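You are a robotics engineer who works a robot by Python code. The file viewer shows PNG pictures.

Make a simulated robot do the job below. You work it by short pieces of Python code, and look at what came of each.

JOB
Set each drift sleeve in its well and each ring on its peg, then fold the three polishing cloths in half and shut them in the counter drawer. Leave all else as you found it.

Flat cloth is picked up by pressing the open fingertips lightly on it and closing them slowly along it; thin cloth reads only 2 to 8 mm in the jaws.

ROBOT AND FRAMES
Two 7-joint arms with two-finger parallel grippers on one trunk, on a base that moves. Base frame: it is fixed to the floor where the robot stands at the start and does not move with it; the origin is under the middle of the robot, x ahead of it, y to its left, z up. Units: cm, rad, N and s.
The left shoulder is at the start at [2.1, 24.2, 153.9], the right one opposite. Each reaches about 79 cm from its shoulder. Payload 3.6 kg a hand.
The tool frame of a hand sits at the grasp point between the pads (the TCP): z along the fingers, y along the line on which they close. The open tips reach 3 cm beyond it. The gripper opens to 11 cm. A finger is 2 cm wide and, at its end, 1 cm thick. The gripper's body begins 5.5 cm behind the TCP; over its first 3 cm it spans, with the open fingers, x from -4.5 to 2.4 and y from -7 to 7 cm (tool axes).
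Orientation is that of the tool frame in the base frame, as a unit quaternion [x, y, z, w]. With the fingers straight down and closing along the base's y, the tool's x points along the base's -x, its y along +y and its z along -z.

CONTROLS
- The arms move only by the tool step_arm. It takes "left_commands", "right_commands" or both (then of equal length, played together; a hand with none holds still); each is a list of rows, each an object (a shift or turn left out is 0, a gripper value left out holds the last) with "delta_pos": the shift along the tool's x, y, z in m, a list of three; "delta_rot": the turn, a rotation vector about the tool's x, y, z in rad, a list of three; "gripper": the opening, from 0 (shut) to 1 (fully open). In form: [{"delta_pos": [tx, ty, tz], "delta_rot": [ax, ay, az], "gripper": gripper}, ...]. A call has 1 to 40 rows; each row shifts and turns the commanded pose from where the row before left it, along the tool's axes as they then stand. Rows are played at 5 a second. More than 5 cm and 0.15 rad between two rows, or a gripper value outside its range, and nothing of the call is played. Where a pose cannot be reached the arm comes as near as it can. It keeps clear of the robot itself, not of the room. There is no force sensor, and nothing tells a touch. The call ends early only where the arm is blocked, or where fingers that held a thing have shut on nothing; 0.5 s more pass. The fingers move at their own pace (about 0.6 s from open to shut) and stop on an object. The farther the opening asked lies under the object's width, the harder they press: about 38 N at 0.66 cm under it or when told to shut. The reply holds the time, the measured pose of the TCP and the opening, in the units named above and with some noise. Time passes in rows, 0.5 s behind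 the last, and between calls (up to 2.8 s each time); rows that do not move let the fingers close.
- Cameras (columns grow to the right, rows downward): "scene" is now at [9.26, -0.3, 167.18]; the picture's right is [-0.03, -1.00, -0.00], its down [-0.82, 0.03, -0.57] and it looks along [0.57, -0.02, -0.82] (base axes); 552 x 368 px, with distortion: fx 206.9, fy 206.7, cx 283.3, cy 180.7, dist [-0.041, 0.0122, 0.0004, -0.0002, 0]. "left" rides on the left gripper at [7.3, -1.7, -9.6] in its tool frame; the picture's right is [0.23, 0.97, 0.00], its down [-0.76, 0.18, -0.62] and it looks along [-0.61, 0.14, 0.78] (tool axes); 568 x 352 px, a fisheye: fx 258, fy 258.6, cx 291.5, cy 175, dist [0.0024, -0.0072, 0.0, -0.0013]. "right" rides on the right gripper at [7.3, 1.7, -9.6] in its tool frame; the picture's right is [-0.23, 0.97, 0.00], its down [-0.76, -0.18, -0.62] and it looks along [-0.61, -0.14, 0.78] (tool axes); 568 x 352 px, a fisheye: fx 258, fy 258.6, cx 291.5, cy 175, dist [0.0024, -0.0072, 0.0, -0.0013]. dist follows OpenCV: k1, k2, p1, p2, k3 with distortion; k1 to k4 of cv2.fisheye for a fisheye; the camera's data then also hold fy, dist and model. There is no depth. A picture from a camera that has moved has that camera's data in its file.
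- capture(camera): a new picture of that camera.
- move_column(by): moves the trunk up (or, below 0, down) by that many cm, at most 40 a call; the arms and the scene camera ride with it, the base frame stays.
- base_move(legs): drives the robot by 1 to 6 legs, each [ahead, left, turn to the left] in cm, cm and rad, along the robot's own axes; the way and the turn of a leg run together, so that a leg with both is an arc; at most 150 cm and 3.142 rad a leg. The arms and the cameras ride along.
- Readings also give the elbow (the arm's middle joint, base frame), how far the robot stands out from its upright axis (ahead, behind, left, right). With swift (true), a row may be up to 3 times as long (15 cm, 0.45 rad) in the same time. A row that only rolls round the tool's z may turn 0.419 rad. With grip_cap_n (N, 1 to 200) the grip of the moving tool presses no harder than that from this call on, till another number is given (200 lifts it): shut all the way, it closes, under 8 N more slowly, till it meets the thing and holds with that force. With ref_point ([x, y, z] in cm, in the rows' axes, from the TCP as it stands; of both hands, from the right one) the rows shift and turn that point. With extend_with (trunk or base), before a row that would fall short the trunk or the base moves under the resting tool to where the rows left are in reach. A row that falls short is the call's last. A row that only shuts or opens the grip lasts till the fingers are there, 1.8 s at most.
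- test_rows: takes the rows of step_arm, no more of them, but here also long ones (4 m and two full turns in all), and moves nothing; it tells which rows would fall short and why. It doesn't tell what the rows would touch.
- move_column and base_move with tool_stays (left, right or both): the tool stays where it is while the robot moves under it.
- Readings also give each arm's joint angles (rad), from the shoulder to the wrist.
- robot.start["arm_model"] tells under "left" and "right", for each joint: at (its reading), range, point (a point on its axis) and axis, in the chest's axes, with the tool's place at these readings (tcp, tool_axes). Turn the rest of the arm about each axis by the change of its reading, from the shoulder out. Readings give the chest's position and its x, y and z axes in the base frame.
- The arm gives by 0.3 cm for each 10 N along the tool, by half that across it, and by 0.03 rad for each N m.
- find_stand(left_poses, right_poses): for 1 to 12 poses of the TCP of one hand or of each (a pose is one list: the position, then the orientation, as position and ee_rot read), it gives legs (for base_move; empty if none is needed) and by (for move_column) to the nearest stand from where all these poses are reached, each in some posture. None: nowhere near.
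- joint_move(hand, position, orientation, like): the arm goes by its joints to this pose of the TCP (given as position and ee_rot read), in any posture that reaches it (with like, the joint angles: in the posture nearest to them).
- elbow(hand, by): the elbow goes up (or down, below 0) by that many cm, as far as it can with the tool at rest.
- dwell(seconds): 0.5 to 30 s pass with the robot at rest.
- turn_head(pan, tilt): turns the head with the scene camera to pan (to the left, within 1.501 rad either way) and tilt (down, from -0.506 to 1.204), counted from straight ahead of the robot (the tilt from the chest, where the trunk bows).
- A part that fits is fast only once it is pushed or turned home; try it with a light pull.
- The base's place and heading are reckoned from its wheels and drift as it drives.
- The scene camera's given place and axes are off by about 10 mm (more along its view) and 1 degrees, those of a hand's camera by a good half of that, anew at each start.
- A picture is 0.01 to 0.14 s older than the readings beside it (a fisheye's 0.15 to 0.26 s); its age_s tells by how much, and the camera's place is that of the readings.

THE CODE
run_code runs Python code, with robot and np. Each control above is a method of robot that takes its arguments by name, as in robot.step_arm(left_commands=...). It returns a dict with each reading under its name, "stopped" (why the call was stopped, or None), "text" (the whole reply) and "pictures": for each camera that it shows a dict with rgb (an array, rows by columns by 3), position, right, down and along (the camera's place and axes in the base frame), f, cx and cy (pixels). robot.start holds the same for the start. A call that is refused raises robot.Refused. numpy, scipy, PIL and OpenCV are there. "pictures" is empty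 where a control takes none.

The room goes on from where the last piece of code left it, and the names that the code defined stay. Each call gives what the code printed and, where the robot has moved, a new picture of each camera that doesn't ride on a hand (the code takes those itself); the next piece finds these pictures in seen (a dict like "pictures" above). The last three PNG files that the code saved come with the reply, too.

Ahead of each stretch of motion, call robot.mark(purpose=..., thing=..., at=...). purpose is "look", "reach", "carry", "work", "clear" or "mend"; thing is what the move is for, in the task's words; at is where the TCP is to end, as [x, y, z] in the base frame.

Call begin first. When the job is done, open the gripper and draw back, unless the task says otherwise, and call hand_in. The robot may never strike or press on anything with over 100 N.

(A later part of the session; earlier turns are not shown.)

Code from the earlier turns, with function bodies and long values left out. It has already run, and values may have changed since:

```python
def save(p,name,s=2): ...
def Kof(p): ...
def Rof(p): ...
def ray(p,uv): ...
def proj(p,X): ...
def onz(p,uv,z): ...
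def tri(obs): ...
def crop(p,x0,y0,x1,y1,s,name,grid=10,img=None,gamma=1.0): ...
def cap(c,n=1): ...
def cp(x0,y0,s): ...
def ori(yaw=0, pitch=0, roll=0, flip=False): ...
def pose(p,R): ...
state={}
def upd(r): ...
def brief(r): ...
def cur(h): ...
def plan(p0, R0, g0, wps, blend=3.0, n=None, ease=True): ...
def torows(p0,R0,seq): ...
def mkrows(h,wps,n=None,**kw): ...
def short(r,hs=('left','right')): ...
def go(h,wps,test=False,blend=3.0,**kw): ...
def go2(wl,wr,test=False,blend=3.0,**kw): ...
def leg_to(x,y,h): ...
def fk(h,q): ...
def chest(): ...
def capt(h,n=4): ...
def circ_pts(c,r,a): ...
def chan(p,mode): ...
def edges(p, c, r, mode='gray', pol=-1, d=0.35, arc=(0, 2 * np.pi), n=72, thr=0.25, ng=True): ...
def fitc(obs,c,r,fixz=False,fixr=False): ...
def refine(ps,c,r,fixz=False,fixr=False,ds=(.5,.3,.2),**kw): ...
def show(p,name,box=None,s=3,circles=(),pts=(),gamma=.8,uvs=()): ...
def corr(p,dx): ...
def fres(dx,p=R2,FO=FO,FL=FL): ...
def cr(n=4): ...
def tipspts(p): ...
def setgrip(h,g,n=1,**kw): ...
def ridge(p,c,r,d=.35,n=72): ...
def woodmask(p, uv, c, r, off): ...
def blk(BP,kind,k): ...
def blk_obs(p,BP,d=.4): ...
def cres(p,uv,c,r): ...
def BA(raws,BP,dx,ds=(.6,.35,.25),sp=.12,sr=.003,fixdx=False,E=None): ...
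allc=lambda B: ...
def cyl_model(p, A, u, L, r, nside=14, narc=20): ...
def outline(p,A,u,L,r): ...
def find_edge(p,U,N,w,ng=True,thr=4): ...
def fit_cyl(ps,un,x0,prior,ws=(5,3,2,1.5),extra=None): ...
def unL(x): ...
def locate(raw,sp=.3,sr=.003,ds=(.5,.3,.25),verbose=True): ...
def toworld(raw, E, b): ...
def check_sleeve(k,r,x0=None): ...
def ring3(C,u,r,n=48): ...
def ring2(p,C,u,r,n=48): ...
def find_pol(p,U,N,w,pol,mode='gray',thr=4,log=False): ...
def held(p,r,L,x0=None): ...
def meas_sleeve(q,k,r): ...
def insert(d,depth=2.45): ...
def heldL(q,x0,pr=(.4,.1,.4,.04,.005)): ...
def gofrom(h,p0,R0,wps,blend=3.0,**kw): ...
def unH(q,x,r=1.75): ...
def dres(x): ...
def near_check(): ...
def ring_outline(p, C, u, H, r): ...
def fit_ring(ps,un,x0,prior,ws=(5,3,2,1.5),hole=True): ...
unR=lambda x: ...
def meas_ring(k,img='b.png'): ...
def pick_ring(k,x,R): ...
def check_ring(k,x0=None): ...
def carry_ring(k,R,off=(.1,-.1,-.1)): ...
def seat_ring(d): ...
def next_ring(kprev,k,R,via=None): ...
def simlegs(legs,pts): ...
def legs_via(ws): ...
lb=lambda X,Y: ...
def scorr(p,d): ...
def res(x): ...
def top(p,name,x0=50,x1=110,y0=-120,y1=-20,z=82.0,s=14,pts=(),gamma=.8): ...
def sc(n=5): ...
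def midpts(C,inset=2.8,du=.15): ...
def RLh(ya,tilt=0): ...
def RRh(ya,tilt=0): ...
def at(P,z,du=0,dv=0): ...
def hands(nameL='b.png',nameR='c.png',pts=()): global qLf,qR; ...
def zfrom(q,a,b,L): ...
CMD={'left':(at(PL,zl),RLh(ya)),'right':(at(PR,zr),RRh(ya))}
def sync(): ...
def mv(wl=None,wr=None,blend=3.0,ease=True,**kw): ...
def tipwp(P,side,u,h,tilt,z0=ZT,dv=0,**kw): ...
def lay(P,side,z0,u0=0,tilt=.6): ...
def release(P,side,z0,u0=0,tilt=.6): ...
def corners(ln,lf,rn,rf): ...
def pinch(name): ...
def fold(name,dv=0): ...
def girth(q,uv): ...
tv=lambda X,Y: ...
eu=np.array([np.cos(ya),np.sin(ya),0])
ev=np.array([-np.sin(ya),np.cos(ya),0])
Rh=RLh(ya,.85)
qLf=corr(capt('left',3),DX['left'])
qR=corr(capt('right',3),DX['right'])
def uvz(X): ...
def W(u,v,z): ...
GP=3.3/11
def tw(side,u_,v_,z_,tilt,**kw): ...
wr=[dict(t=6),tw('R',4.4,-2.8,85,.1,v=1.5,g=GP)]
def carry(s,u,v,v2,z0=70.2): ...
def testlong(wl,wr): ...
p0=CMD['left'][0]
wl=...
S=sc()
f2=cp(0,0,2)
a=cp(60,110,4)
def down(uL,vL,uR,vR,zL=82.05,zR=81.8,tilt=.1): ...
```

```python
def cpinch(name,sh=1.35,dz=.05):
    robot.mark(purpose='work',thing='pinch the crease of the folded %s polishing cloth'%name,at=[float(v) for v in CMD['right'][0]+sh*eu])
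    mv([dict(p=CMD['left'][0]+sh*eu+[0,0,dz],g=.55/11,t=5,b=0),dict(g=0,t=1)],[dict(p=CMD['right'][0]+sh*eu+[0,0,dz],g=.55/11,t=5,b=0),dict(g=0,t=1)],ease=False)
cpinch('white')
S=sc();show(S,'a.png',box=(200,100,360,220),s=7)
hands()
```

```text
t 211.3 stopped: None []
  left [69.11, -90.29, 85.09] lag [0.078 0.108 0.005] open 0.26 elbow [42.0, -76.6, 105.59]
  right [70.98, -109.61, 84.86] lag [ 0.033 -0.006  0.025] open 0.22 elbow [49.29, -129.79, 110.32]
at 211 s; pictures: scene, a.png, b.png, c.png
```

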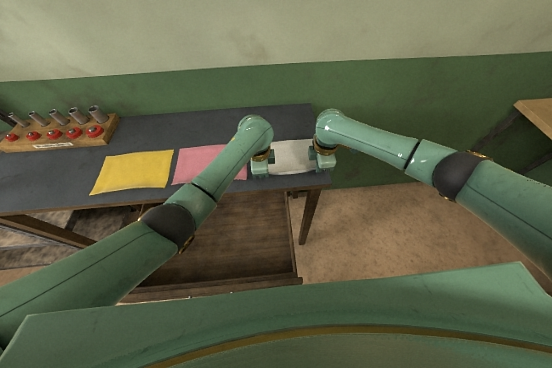

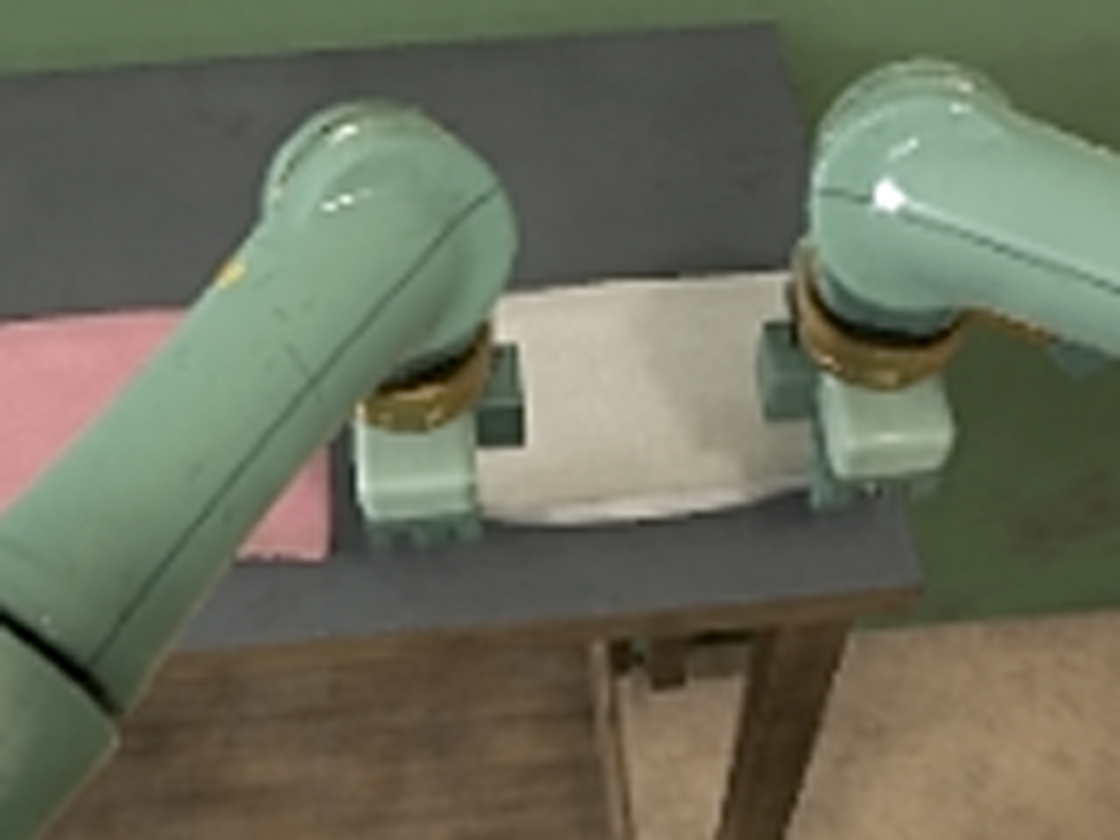

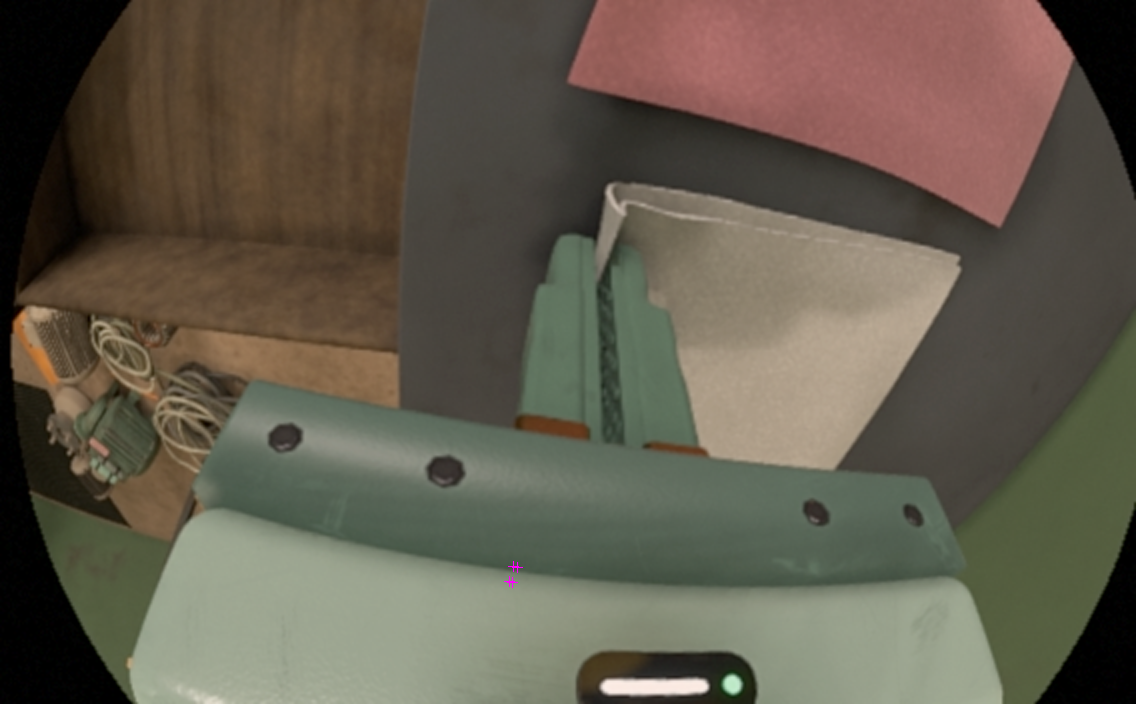

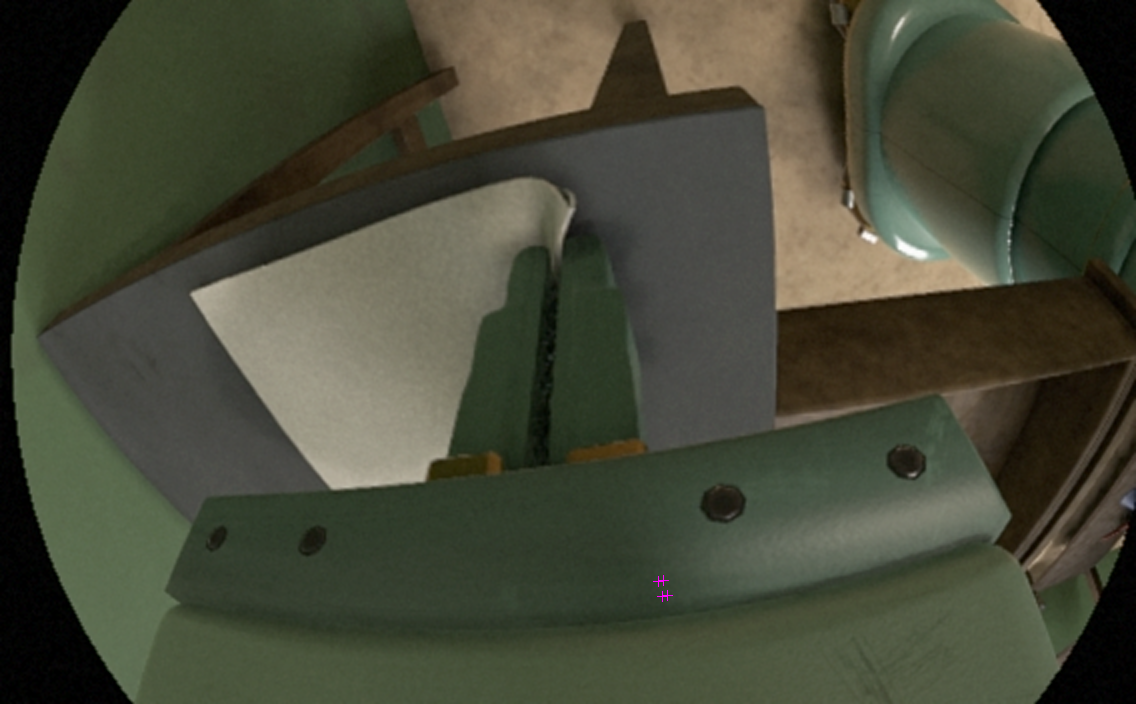

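```python
print(uvz(onz(qLf,[f2(959,257),f2(961,268)],82.3)),uvz(onz(qR,[f2(191,295)],82.3)))
vL,vR=16.4,-2.9;dV=16.4
robot.mark(purpose='carry',thing='folded white polishing cloth',at=[float(v) for v in tw('R',-3.5,vR+dV,93,.1)['p']])
def liftw(s,u,v,dV): return [tw(s,u-.8,v,90,.1,v=2.4,b=3),tw(s,u-4,v,97,.1,v=2.6,b=3),tw(s,-3.3,v+dV*.2,97.5,.1,v=2.8,b=3),tw(s,-3.5,v+dV,93.5,.1,v=3)]
mv(liftw('L',5.55,vL,dV),liftw('R',5.75,vR,dV))
S=sc();show(S,'a.png',box=(100,90,360,320),s=4)
hands()
```

```text
[[18.71 20.03 82.3 ]
 [19.17 19.66 82.3 ]] [[19.86 -5.35 82.3 ]]
t 215.3 stopped: None []
  left [58.65, -74.76, 96.44] lag [ 0.09   0.108 -0.045] open 0.26 elbow [36.21, -56.01, 107.88]
  right [60.31, -94.03, 96.4] lag [ 0.034  0.061 -0.085] open 0.22 elbow [52.9, -122.49, 114.29]
at 216 s; pictures: scene, a.png, b.png, c.png
```

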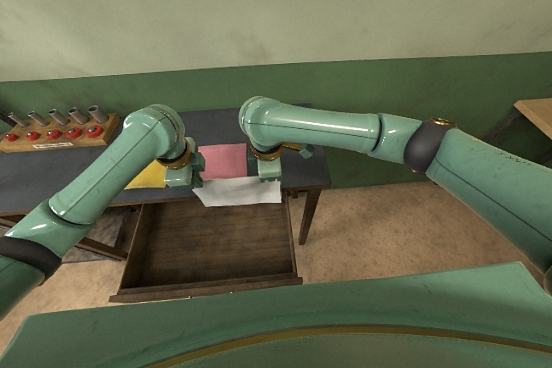

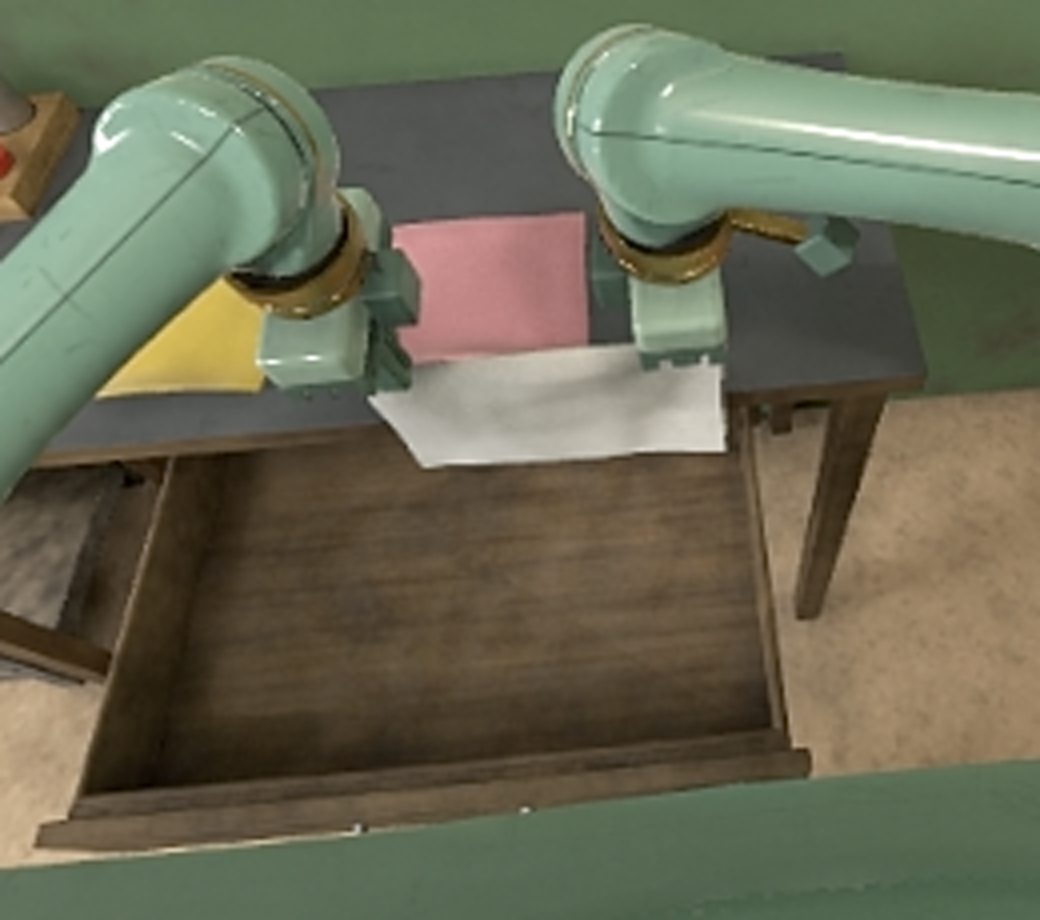

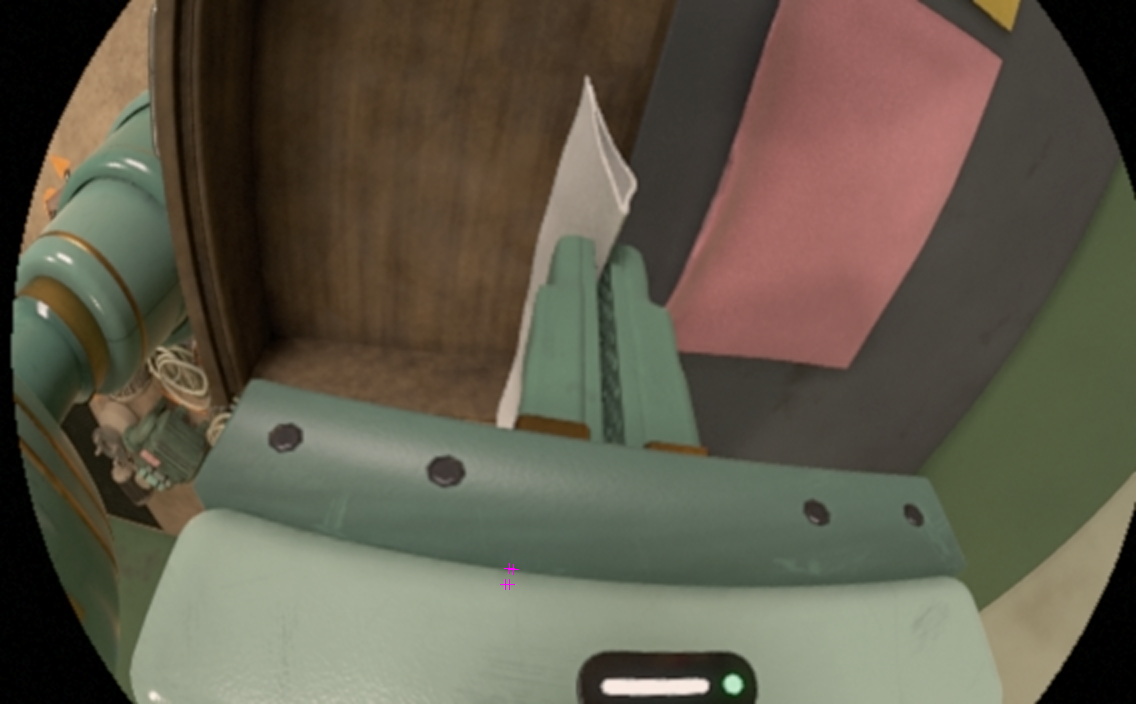

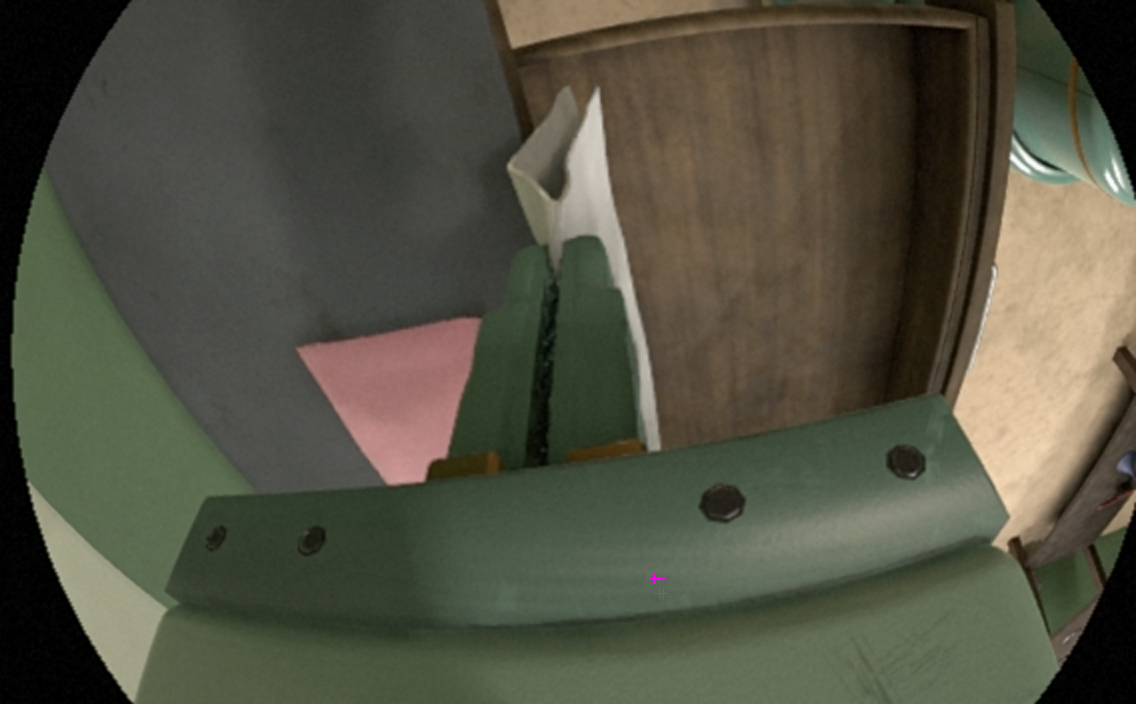

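```python
a=cp(100,90,4)
for s_,q,r_ in(((423,467),qLf,(587,76)),((725,452),qR,(598,88))):
    X,e=tri([(S,a(*s_)),(q,f2(*r_))]);print(uvz(X),e)
print(uvz(onz(qR,[f2(568,86)],78.5)))
print('floor/front L',[uvz(onz(qLf,[f2(258,60),f2(268,330)],z)).tolist() for z in(69.5,70,70.5)])
print('front top L',uvz(onz(qLf,[f2(200,60),f2(225,330)],77.5)).tolist())
print('floor/front R',[uvz(onz(qR,[f2(915,60),f2(900,330)],z)).tolist() for z in(69.5,70,70.5)])
print('front top R',uvz(onz(qR,[f2(968,30),f2(940,330)],77.5)).tolist())
print('floor/right L',[uvz(onz(qLf,[f2(300,340),f2(480,355)],z)).tolist() for z in(69.5,70,70.5)])
print('right top R',uvz(onz(qR,[f2(600,48),f2(900,22)],77.5)).tolist())
```

```text
[[-2.59 36.08 78.18]] [0.13, 0.13]
[[-3.83 11.07 78.94]] [0.26, 0.26]
[[-2.18 10.94 78.5 ]]
floor/front L [[[-25.55, 33.99, 69.5], [-26.55, 9.21, 69.5]], [[-25.29, 34.07, 70.0], [-26.28, 9.63, 70.0]], [[-25.03, 34.15, 70.5], [-26.0, 10.05, 70.5]]]
front top L [[-25.61, 35.47, 77.5], [-26.15, 15.42, 77.5]]
floor/front R [[[-25.63, 13.1, 69.5], [-25.85, 37.38, 69.5]], [[-25.37, 13.01, 70.0], [-25.59, 36.96, 70.0]], [[-25.11, 12.92, 70.5], [-25.32, 36.53, 70.5]]]
front top R [[-25.26, 9.78, 77.5], [-25.16, 31.09, 77.5]]
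floor/right L [[[-23.22, 8.46, 69.5], [-5.7, 9.13, 69.5]], [[-22.99, 8.89, 70.0], [-5.71, 9.55, 70.0]], [[-22.76, 9.32, 70.5], [-5.73, 9.97, 70.5]]]
right top R [[-4.14, 9.42, 77.5], [-20.61, 9.53, 77.5]]
at 216 s; pictures: none, as the robot has not moved
```

```python
def layw(s,v,z0=70.1,u0=-3.1,L=15.0):
    k=L/15.3
    return [tw(s,u0-.5,v,z0+L+.5,.1,v=2.6,b=1.5),tw(s,u0-2.4*k,v,z0+14.2*k,.1,v=2.0),tw(s,u0-9*k,v,z0+8*k,.12,v=2.2),tw(s,u0-15.2*k,v,z0+1.5,.14,v=2)]
robot.mark(purpose='carry',thing='folded white polishing cloth',at=[float(v) for v in layw('R',vR+dV)[-1]['p']])
mv(layw('L',vL+dV,70.25),layw('R',vR+dV,70.0))
S=sc();show(S,'a.png',box=(100,120,360,320),s=4)
hands()
```

```text
t 219.0 stopped: None []
  left [44.0, -76.1, 74.71] lag [ 0.003  0.067 -0.011] open 0.22 elbow [21.41, -57.19, 102.11]
  right [45.67, -95.34, 74.32] lag [-0.042  0.051 -0.151] open 0.22 elbow [42.5, -122.9, 102.6]
at 219 s; pictures: scene, a.png, b.png, c.png
```

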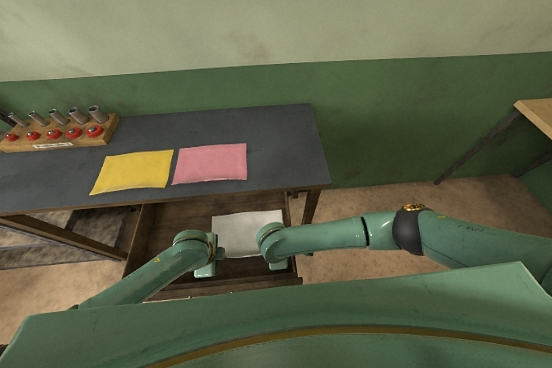

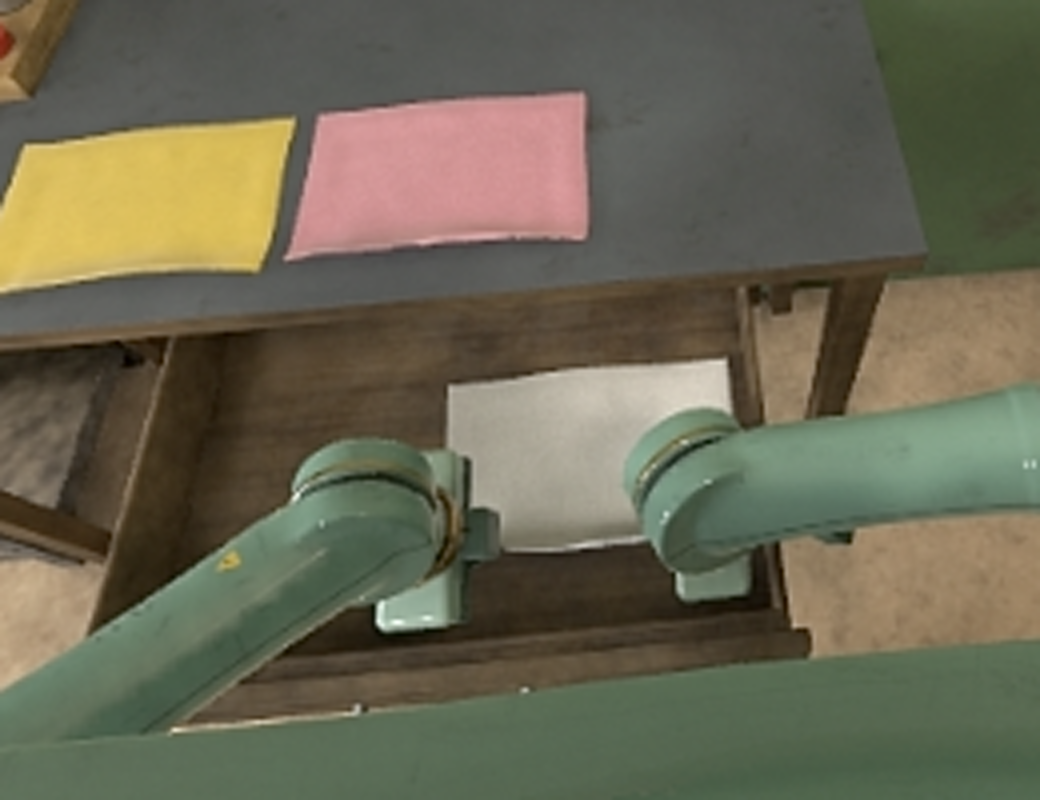

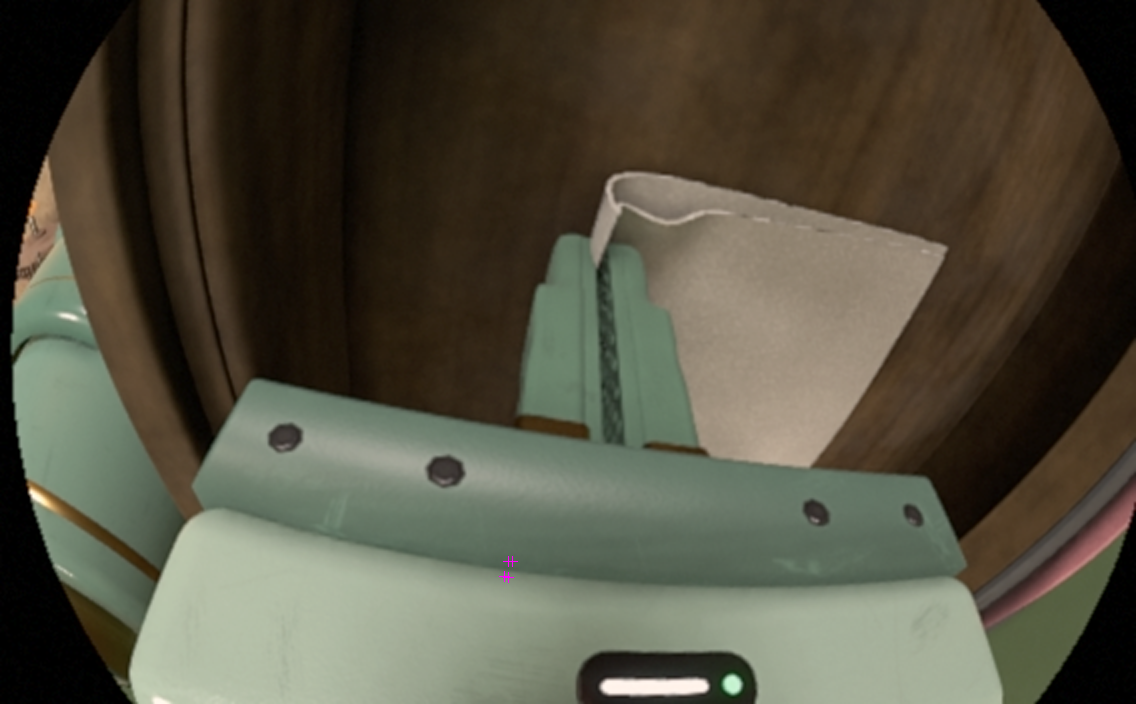

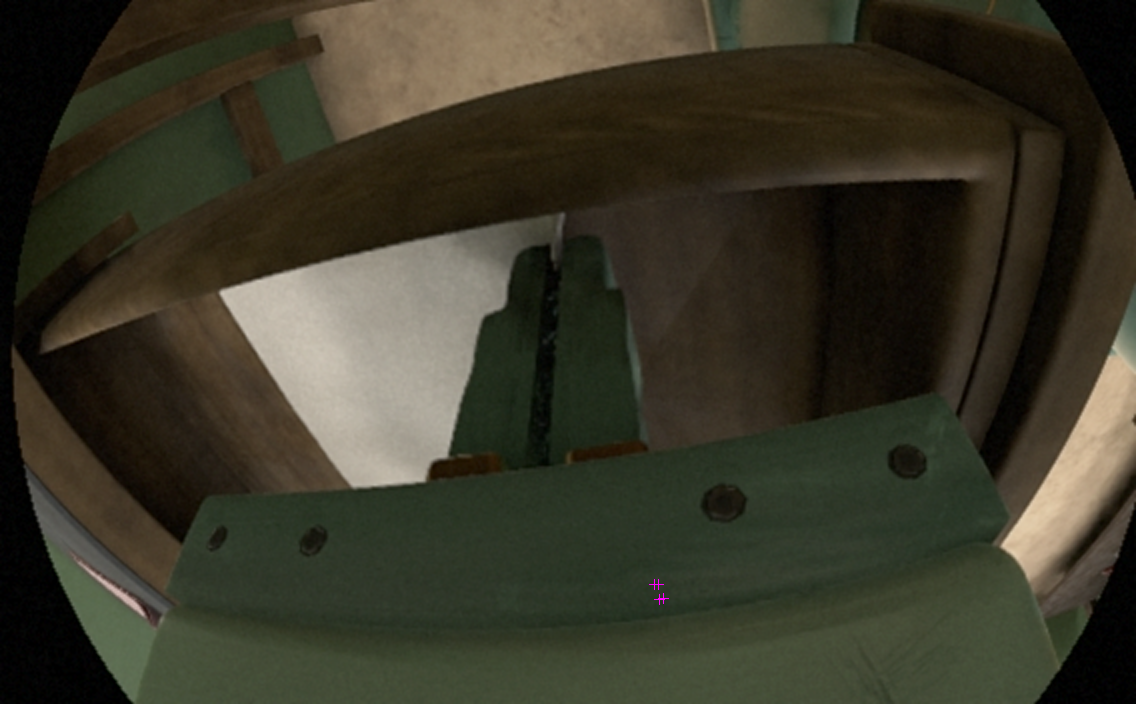

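```python
def relw(s,v,z0=70.1,u1=-18.0): return [tw(s,u1-.1,v,z0+1.6,.14,g=2.2/11,t=2,b=0),tw(s,u1-2.2,v,z0+2.8,.1,v=1.5,b=1.5),tw(s,u1-1,v,z0+13,.1,v=3.5,g=GP,b=4)]
print(uvz([[65.9,-59.8,0],[67.5,-85.2,0],[62.2,-33,0],[64.8,-58,0]]))
def shifted(w,du,dv): return [dict(x,p=x['p']-du*eu-dv*ev) for x in w]
def seqc(s,u,v,dV): return [tw(s,u,v,85,.1),tw(s,u+1.4,v,82,.1)]+liftw(s,u+1.4,v,dV)+layw(s,v+dV)+relw(s,v+dV)
for bv in (42,45,48,51):
  for bu in (-46,-47):
    du=bu+45.8;dv=bv-13.1
    L_=relw('L',32.8)+shifted(seqc('L',5.2,44.4,-1.2)+seqc('L',4.6,71.4,-18.2),du,dv)
    R_=relw('R',13.5)+shifted(seqc('R',5.0,24.6,-1.2)+seqc('R',4.8,51.8,-18.2),du,dv)
    print(bv,bu,end=' ')
    try: testlong(L_,R_)
    except Exception as e: print(e)
```

```text
[[ 4.85 47.16  0.  ]
 [ 4.19 21.71  0.  ]
 [ 3.55 74.18  0.  ]
 [ 3.91 49.05  0.  ]]
42 -46 right hand would fall short: row 18 (row 18: joint 2 at its end (1 is at the shoulder); short by 3.2 cm and 0.0 rad; another posture of the arm reaches the last pose; with extend_with the robot looks for a place from which the rows are in reach)
42 -47 right hand would fall short: row 17, 18, 19 (row 17: joint 2 at its end (1 is at the shoulder); short by 0.6 cm and 0.0 rad; another posture of the arm reaches the last pose; with extend_with the robot looks for a place from which the rows are in reach)
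45 -46 every row is in reach
45 -47 right hand would fall short: row 18 (row 18: joint 2 at its end (1 is at the shoulder); short by 1.2 cm and 0.0 rad; another posture of the arm reaches the last pose; with extend_with the robot looks for a place from which the rows are in reach)
48 -46 every row is in reach
48 -47 every row is in reach
51 -46 every row is in reach
51 -47 left hand would fall short: row 5 (row 5: joint 2 at its end (1 is at the shoulder); short by 1.1 cm and 0.0 rad; the last pose is in reach with the trunk moved by -15.0 cm; with extend_with the robot looks for a place from which the rows are in reach)
at 219 s; pictures: scene
```

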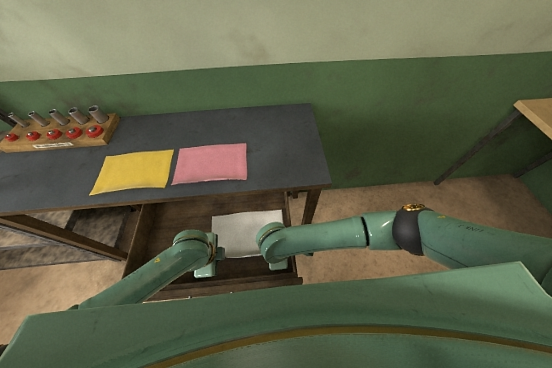

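```python
bu0,bv0=uvz([*state['robot x, y, heading'][:2],0])[0,:2];du=-46.4-bu0;dv=48-bv0;print(bu0,bv0)
robot.mark(purpose='clear',thing='white polishing cloth',at=[float(v) for v in tw('R',-19,13.5,83,.1)['p']])
wl=relw('L',32.8,70.25)+[tw('L',-8,71.4-dv,87,.1,v=4,b=4),tw('L',4.0-du,71.4-dv,86.5,.1,v=4)]
wr=relw('R',13.5,70.0)+[tw('R',-8,51.8-dv,87,.1,v=4,b=4),tw('R',4.2-du,51.8-dv,86.5,.1,v=4)]
go2(wl,wr,test=True)
mv(wl,wr)
S=sc();show(S,'a.png',box=(60,100,360,320),s=4)
hands()
```

```text
-45.77 13.09
14 every row is in reach
t 222.8 stopped: None []
  left [66.36, -70.41, 89.46] lag [ 0.03   0.06  -0.025] open 3.26 elbow [37.7, -59.89, 106.1]
  right [68.24, -89.92, 89.36] lag [-0.031  0.054 -0.125] open 3.23 elbow [50.6, -113.91, 112.41]
at 223 s; pictures: scene, a.png, b.png, c.png
```

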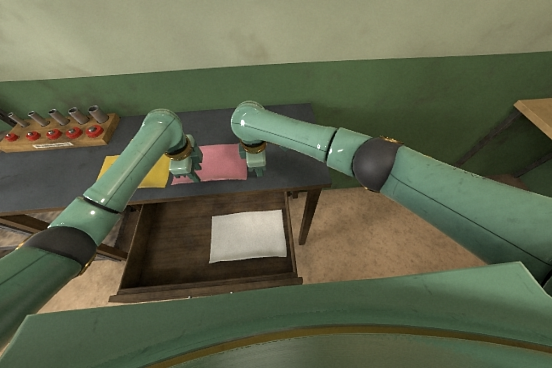

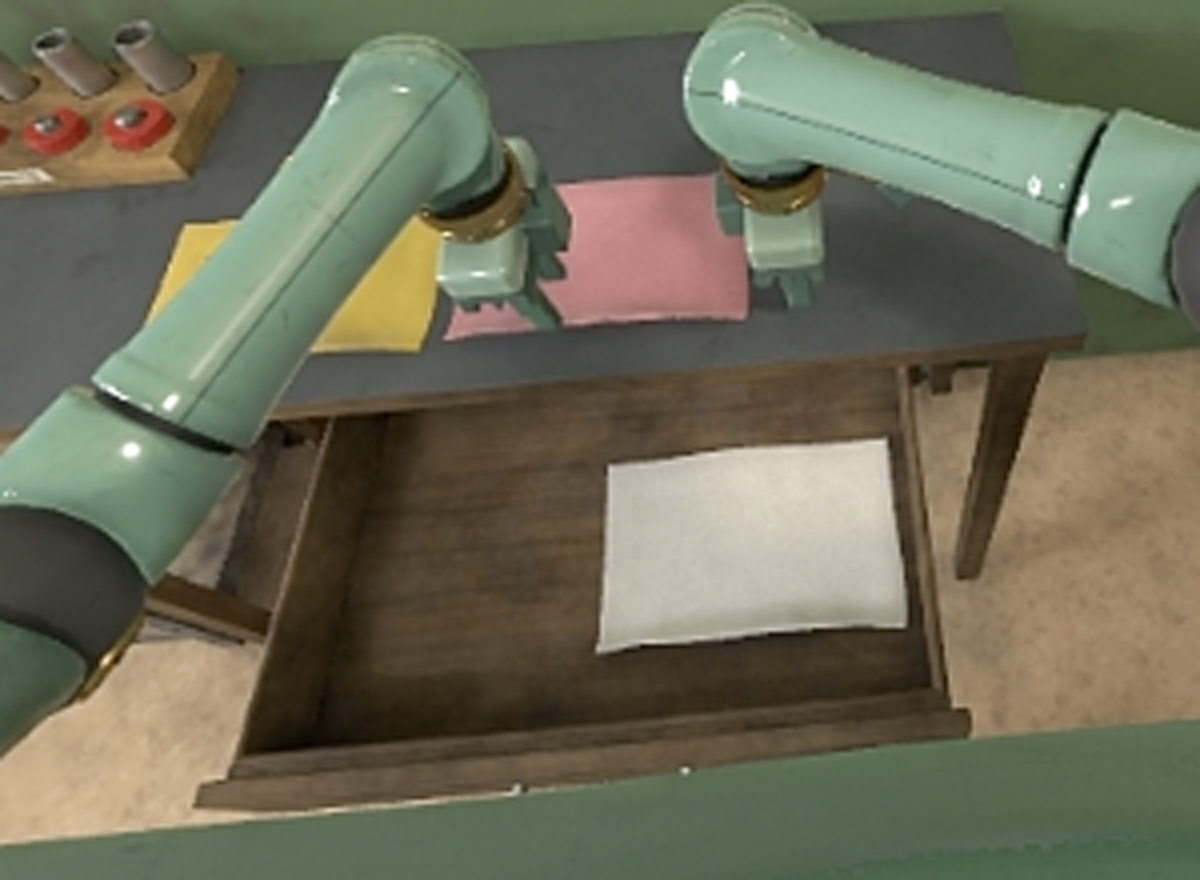

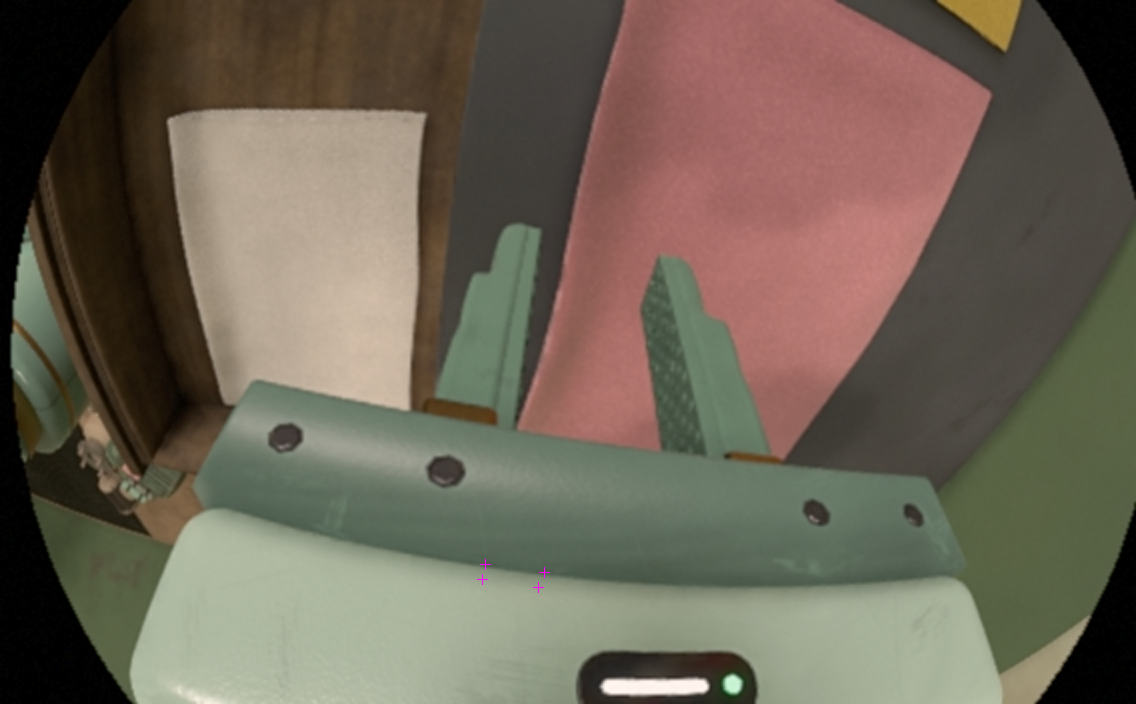

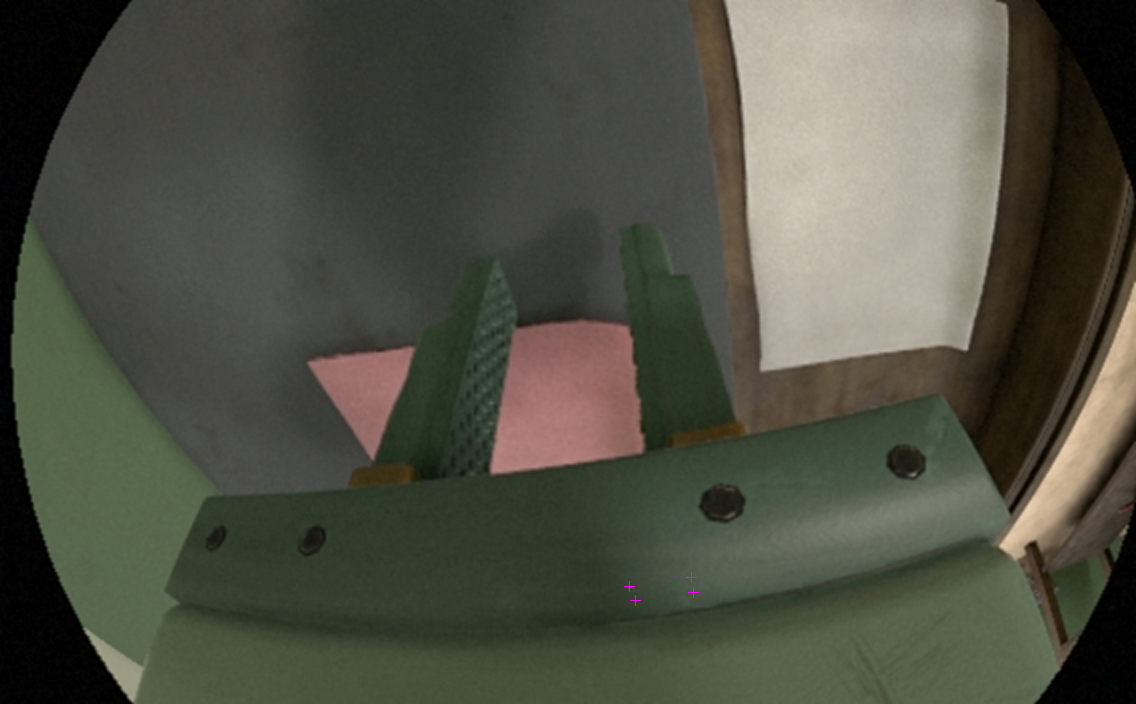

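```python
T=W(-46.4,48,0);leg=leg_to(T[0],T[1],.089);print(leg)
robot.mark(purpose='reach',thing='folded yellow polishing cloth',at=[float(v) for v in tw('R',4.2,51.8,86.5,.1)['p']])
r=upd(robot.base_move(legs=[leg]));print(r['text']);sync()
S=sc();show(S,'a.png',box=(120,100,460,330),s=4)
hands()
```

```text
[-0.6846725694762458, 34.9092683054851, 0.0030000000000000027]
clock: 225.6
left_position: [62.72, -34.78, 89.43]
left_ee_rot: [0.674, 0.737, 0.035, 0.034]
left_opening: 3.26
left_joint angles: [0.663, 0.469, -0.646, 1.487, 1.319, -2.012, -0.377]
left_elbow: [34.0, -24.21, 106.12]
right_position: [64.57, -54.33, 89.35]
right_ee_rot: [0.736, -0.675, 0.034, -0.034]
right_opening: 3.23
right_joint angles: [1.063, -0.101, -1.276, 0.944, 1.353, -1.731, -0.047]
right_elbow: [46.89, -78.3, 112.39]
trunk travel left (down, up): [-40.0, 36.3]
robot x, y, heading: [14.51, -62.4, 0.083]
stands out: [56.0, 32.0, 44.0, 30.0]
chest position: [17.37, -62.55, 128.71]
chest axes: [[0.9938, 0.084, -0.073], [-0.0842, 0.9965, 0.0004], [0.0728, 0.0058, 0.9973]]
head pan, tilt: [-0.101, 1.002]
at 226 s; pictures: scene, a.png, b.png, c.png
```

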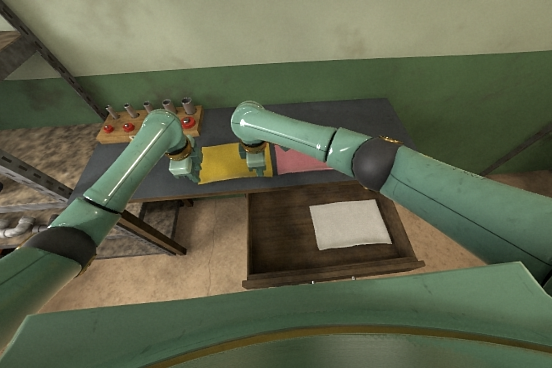

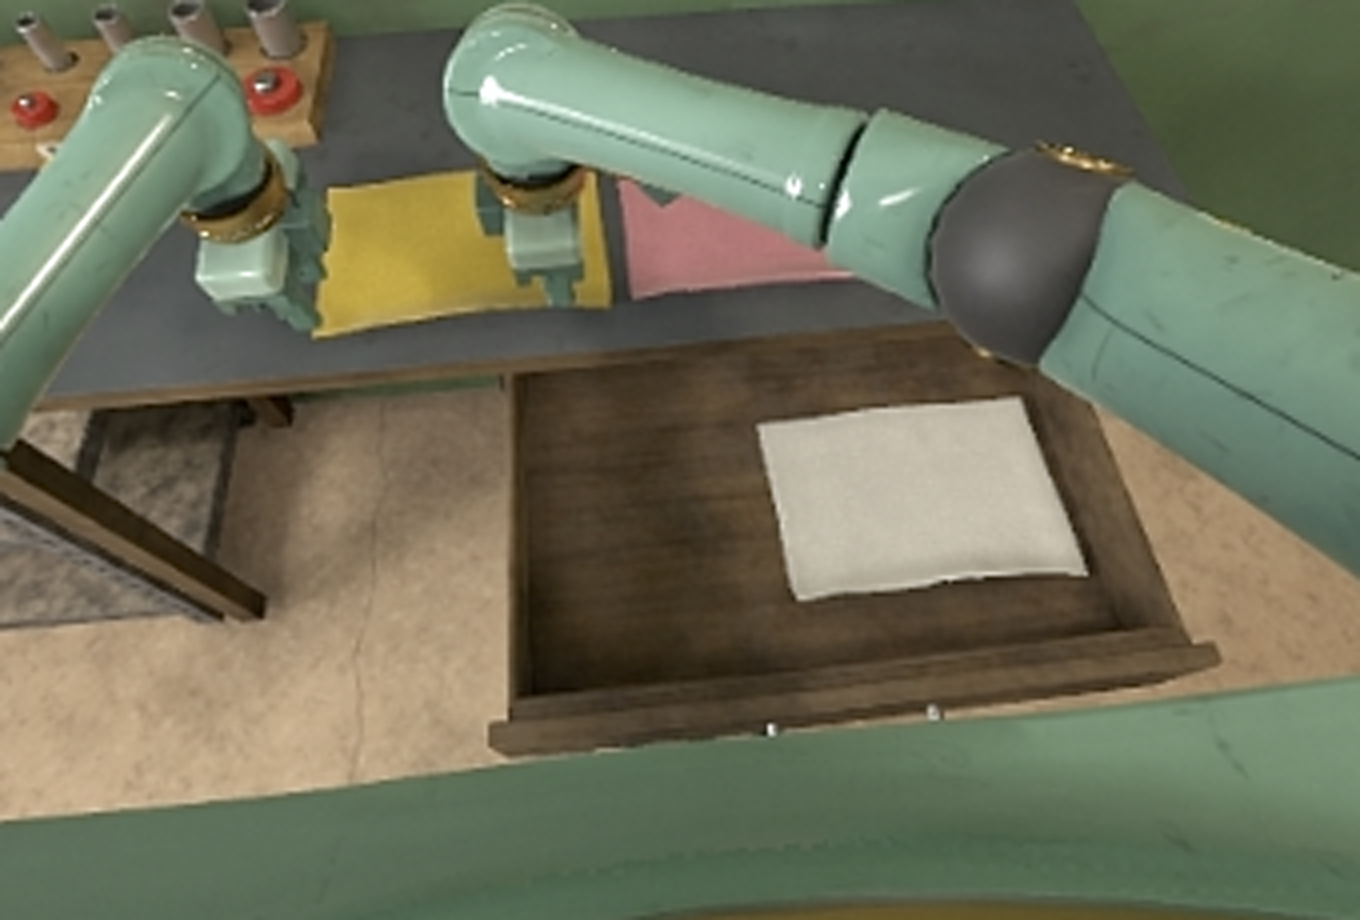

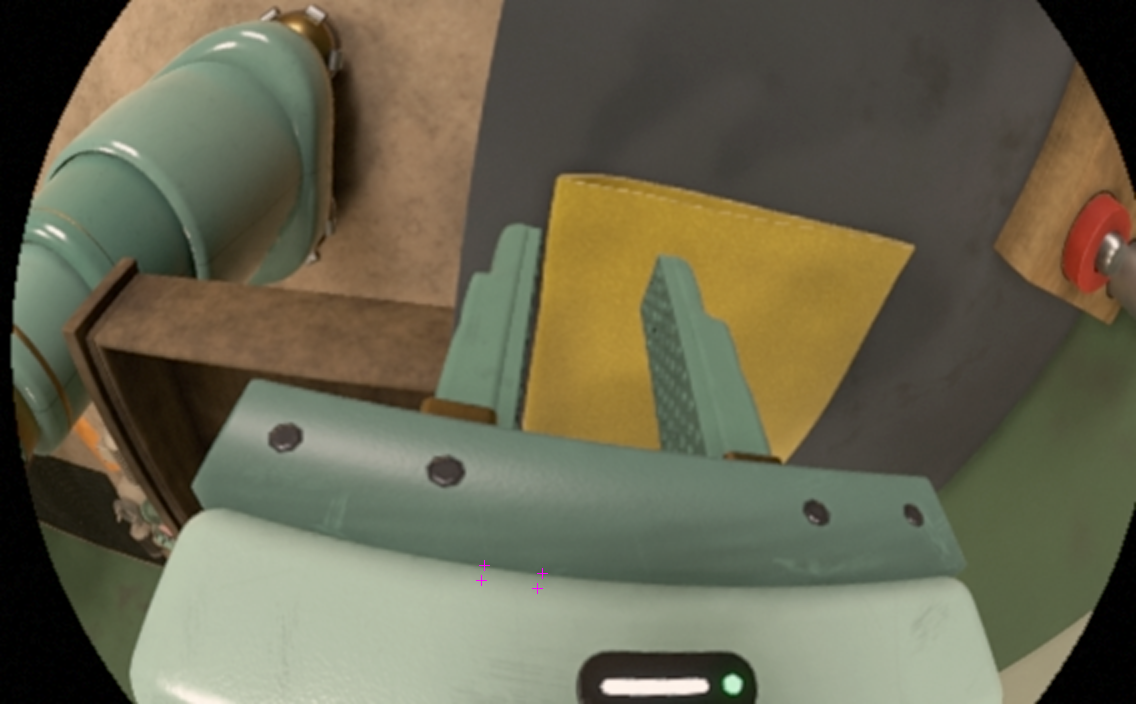

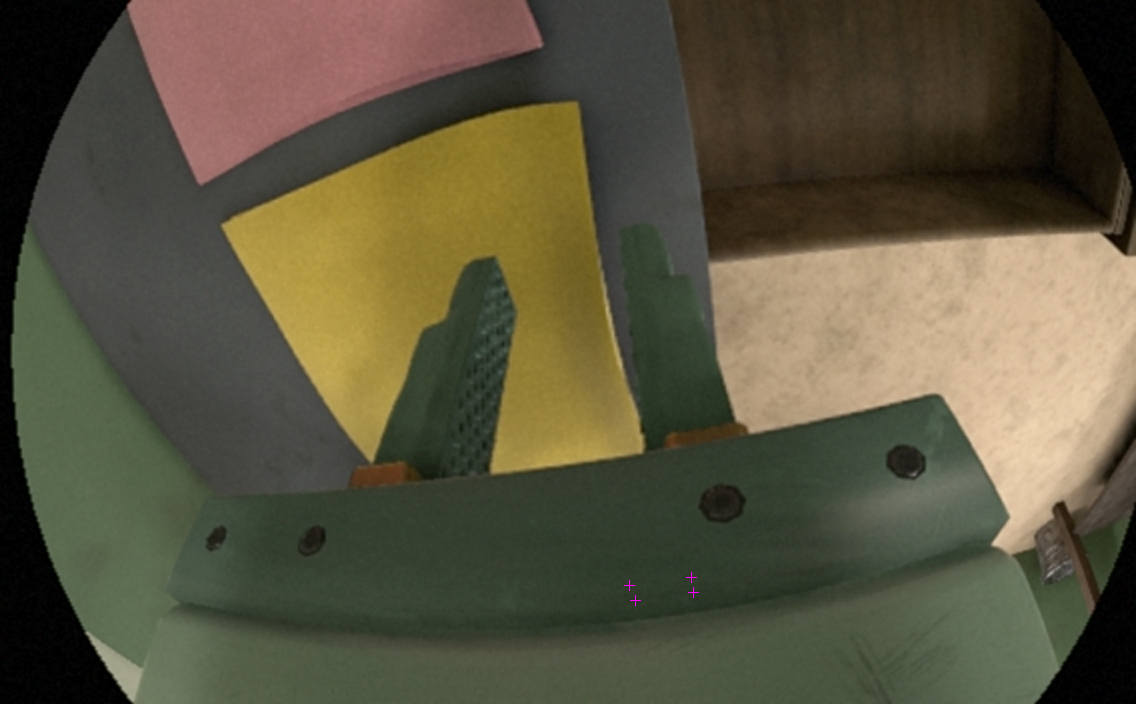

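```python
a=cp(120,100,4)
print('base',uvz([*state['robot x, y, heading'][:2],0]),'tips',uvz([cur(h)[0]+3*cur(h)[1][:,2] for h in('left','right')]))
for s_,q,r_ in(((313,337),qLf,(559,176)),((611,307),qR,(578,102)),((632,298),qR,(542,45))):
    X,e=tri([(S,a(*s_)),(q,f2(*r_))]);print(uvz(X),e)
z=83
print('L',uvz(onz(qLf,[f2(559,176),f2(550,225),f2(545,260)],z)).tolist(),uvz(onz(qLf,[f2(914,245)],82.3)).tolist(),'edge',uvz(onz(qLf,[f2(488,80),f2(462,250)],81.9)).tolist())
print('R',uvz(onz(qR,[f2(578,102),f2(587,170),f2(597,230)],z)).tolist(),uvz(onz(qR,[f2(221,226)],82.3)).tolist(),'edge',uvz(onz(qR,[f2(678,50),f2(708,250)],81.8)).tolist())
print('left wall inner top',uvz(onz(S,[a(521,380),a(517,690)],77.5)).tolist(),'front inner',uvz(onz(S,[a(520,694),a(1170,622)],77.5)).tolist())
print('left wall R floor',uvz(onz(qR,[f2(740,187),f2(1052,170)],70)).tolist(),'top',uvz(onz(qR,[f2(740,252),f2(1112,222)],77.5)).tolist())
print('left wall L top',uvz(onz(qLf,[f2(100,347),f2(400,390)],77.5)).tolist())
print('white',uvz(onz(S,[a(757,424),a(1023,397),a(1088,575),a(799,601)],70.5)).tolist())
```

```text
base [[-46.57  49.13   0.  ]] tips [[ 4.2  72.35 86.44]
 [ 4.3  52.71 86.36]]
[[ 3.27 73.55 82.54]] [0.1, 0.1]
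[[ 3.42 48.78 83.16]] [0.1, 0.1]
[[ 4.   46.91 83.3 ]] [0.03, 0.03]
L [[3.13, 73.78, 83.0], [3.18, 71.96, 83.0], [3.27, 70.56, 83.0]] [[19.41, 74.41, 82.3]] edge [[0.3, 76.38, 81.9], [0.23, 69.91, 81.9]]
R [[3.48, 48.9, 83.0], [3.73, 51.09, 83.0], [3.89, 53.21, 83.0]] [[20.1, 49.26, 82.3]] edge [[0.27, 48.04, 81.8], [0.33, 55.21, 81.8]]
left wall inner top [[0.37, 57.01, 77.5], [-24.71, 57.68, 77.5]] front inner [[-25.0, 57.47, 77.5], [-25.11, 9.44, 77.5]]
left wall R floor [[-2.52, 57.83, 70.0], [-25.7, 57.89, 70.0]] top [[-1.31, 57.9, 77.5], [-24.92, 57.86, 77.5]]
left wall L top [[-25.78, 57.79, 77.5], [-2.93, 57.78, 77.5]]
white [[-2.64, 36.15, 70.5], [-2.49, 10.43, 70.5], [-19.52, 10.5, 70.5], [-19.0, 35.31, 70.5]]
at 226 s; pictures: none, as the robot has not moved
```

```python
robot.mark(purpose='reach',thing='folded yellow polishing cloth',at=[float(v) for v in tw('R',4.8,51.6,81.8,.1)['p']])
vL,vR=71.0,51.6;uL,uR=4.35,4.8
down(uL,vL,uR,vR)
lg={h:state[h+'_position'][2]-CMD[h][0][2] for h in CMD};print(lg)
hands()
if all(.04<v<.5 for v in lg.values()):
    cpinch('yellow')
    hands()
S=sc();show(S,'a.png',box=(150,100,330,220),s=6)
```

```text
t 227.2 stopped: None []
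  left [62.99, -36.07, 85.12] lag [0.006 0.051 0.085] open 3.26 elbow [34.1, -26.0, 105.19]
  right [65.14, -55.38, 84.82] lag [-0.016  0.024  0.035] open 3.23 elbow [45.9, -77.29, 111.41]
{'left': np.float64(0.08498750416592316), 'right': np.float64(0.03498750416591179)}
at 227 s; pictures: scene, b.png, c.png, a.png
```

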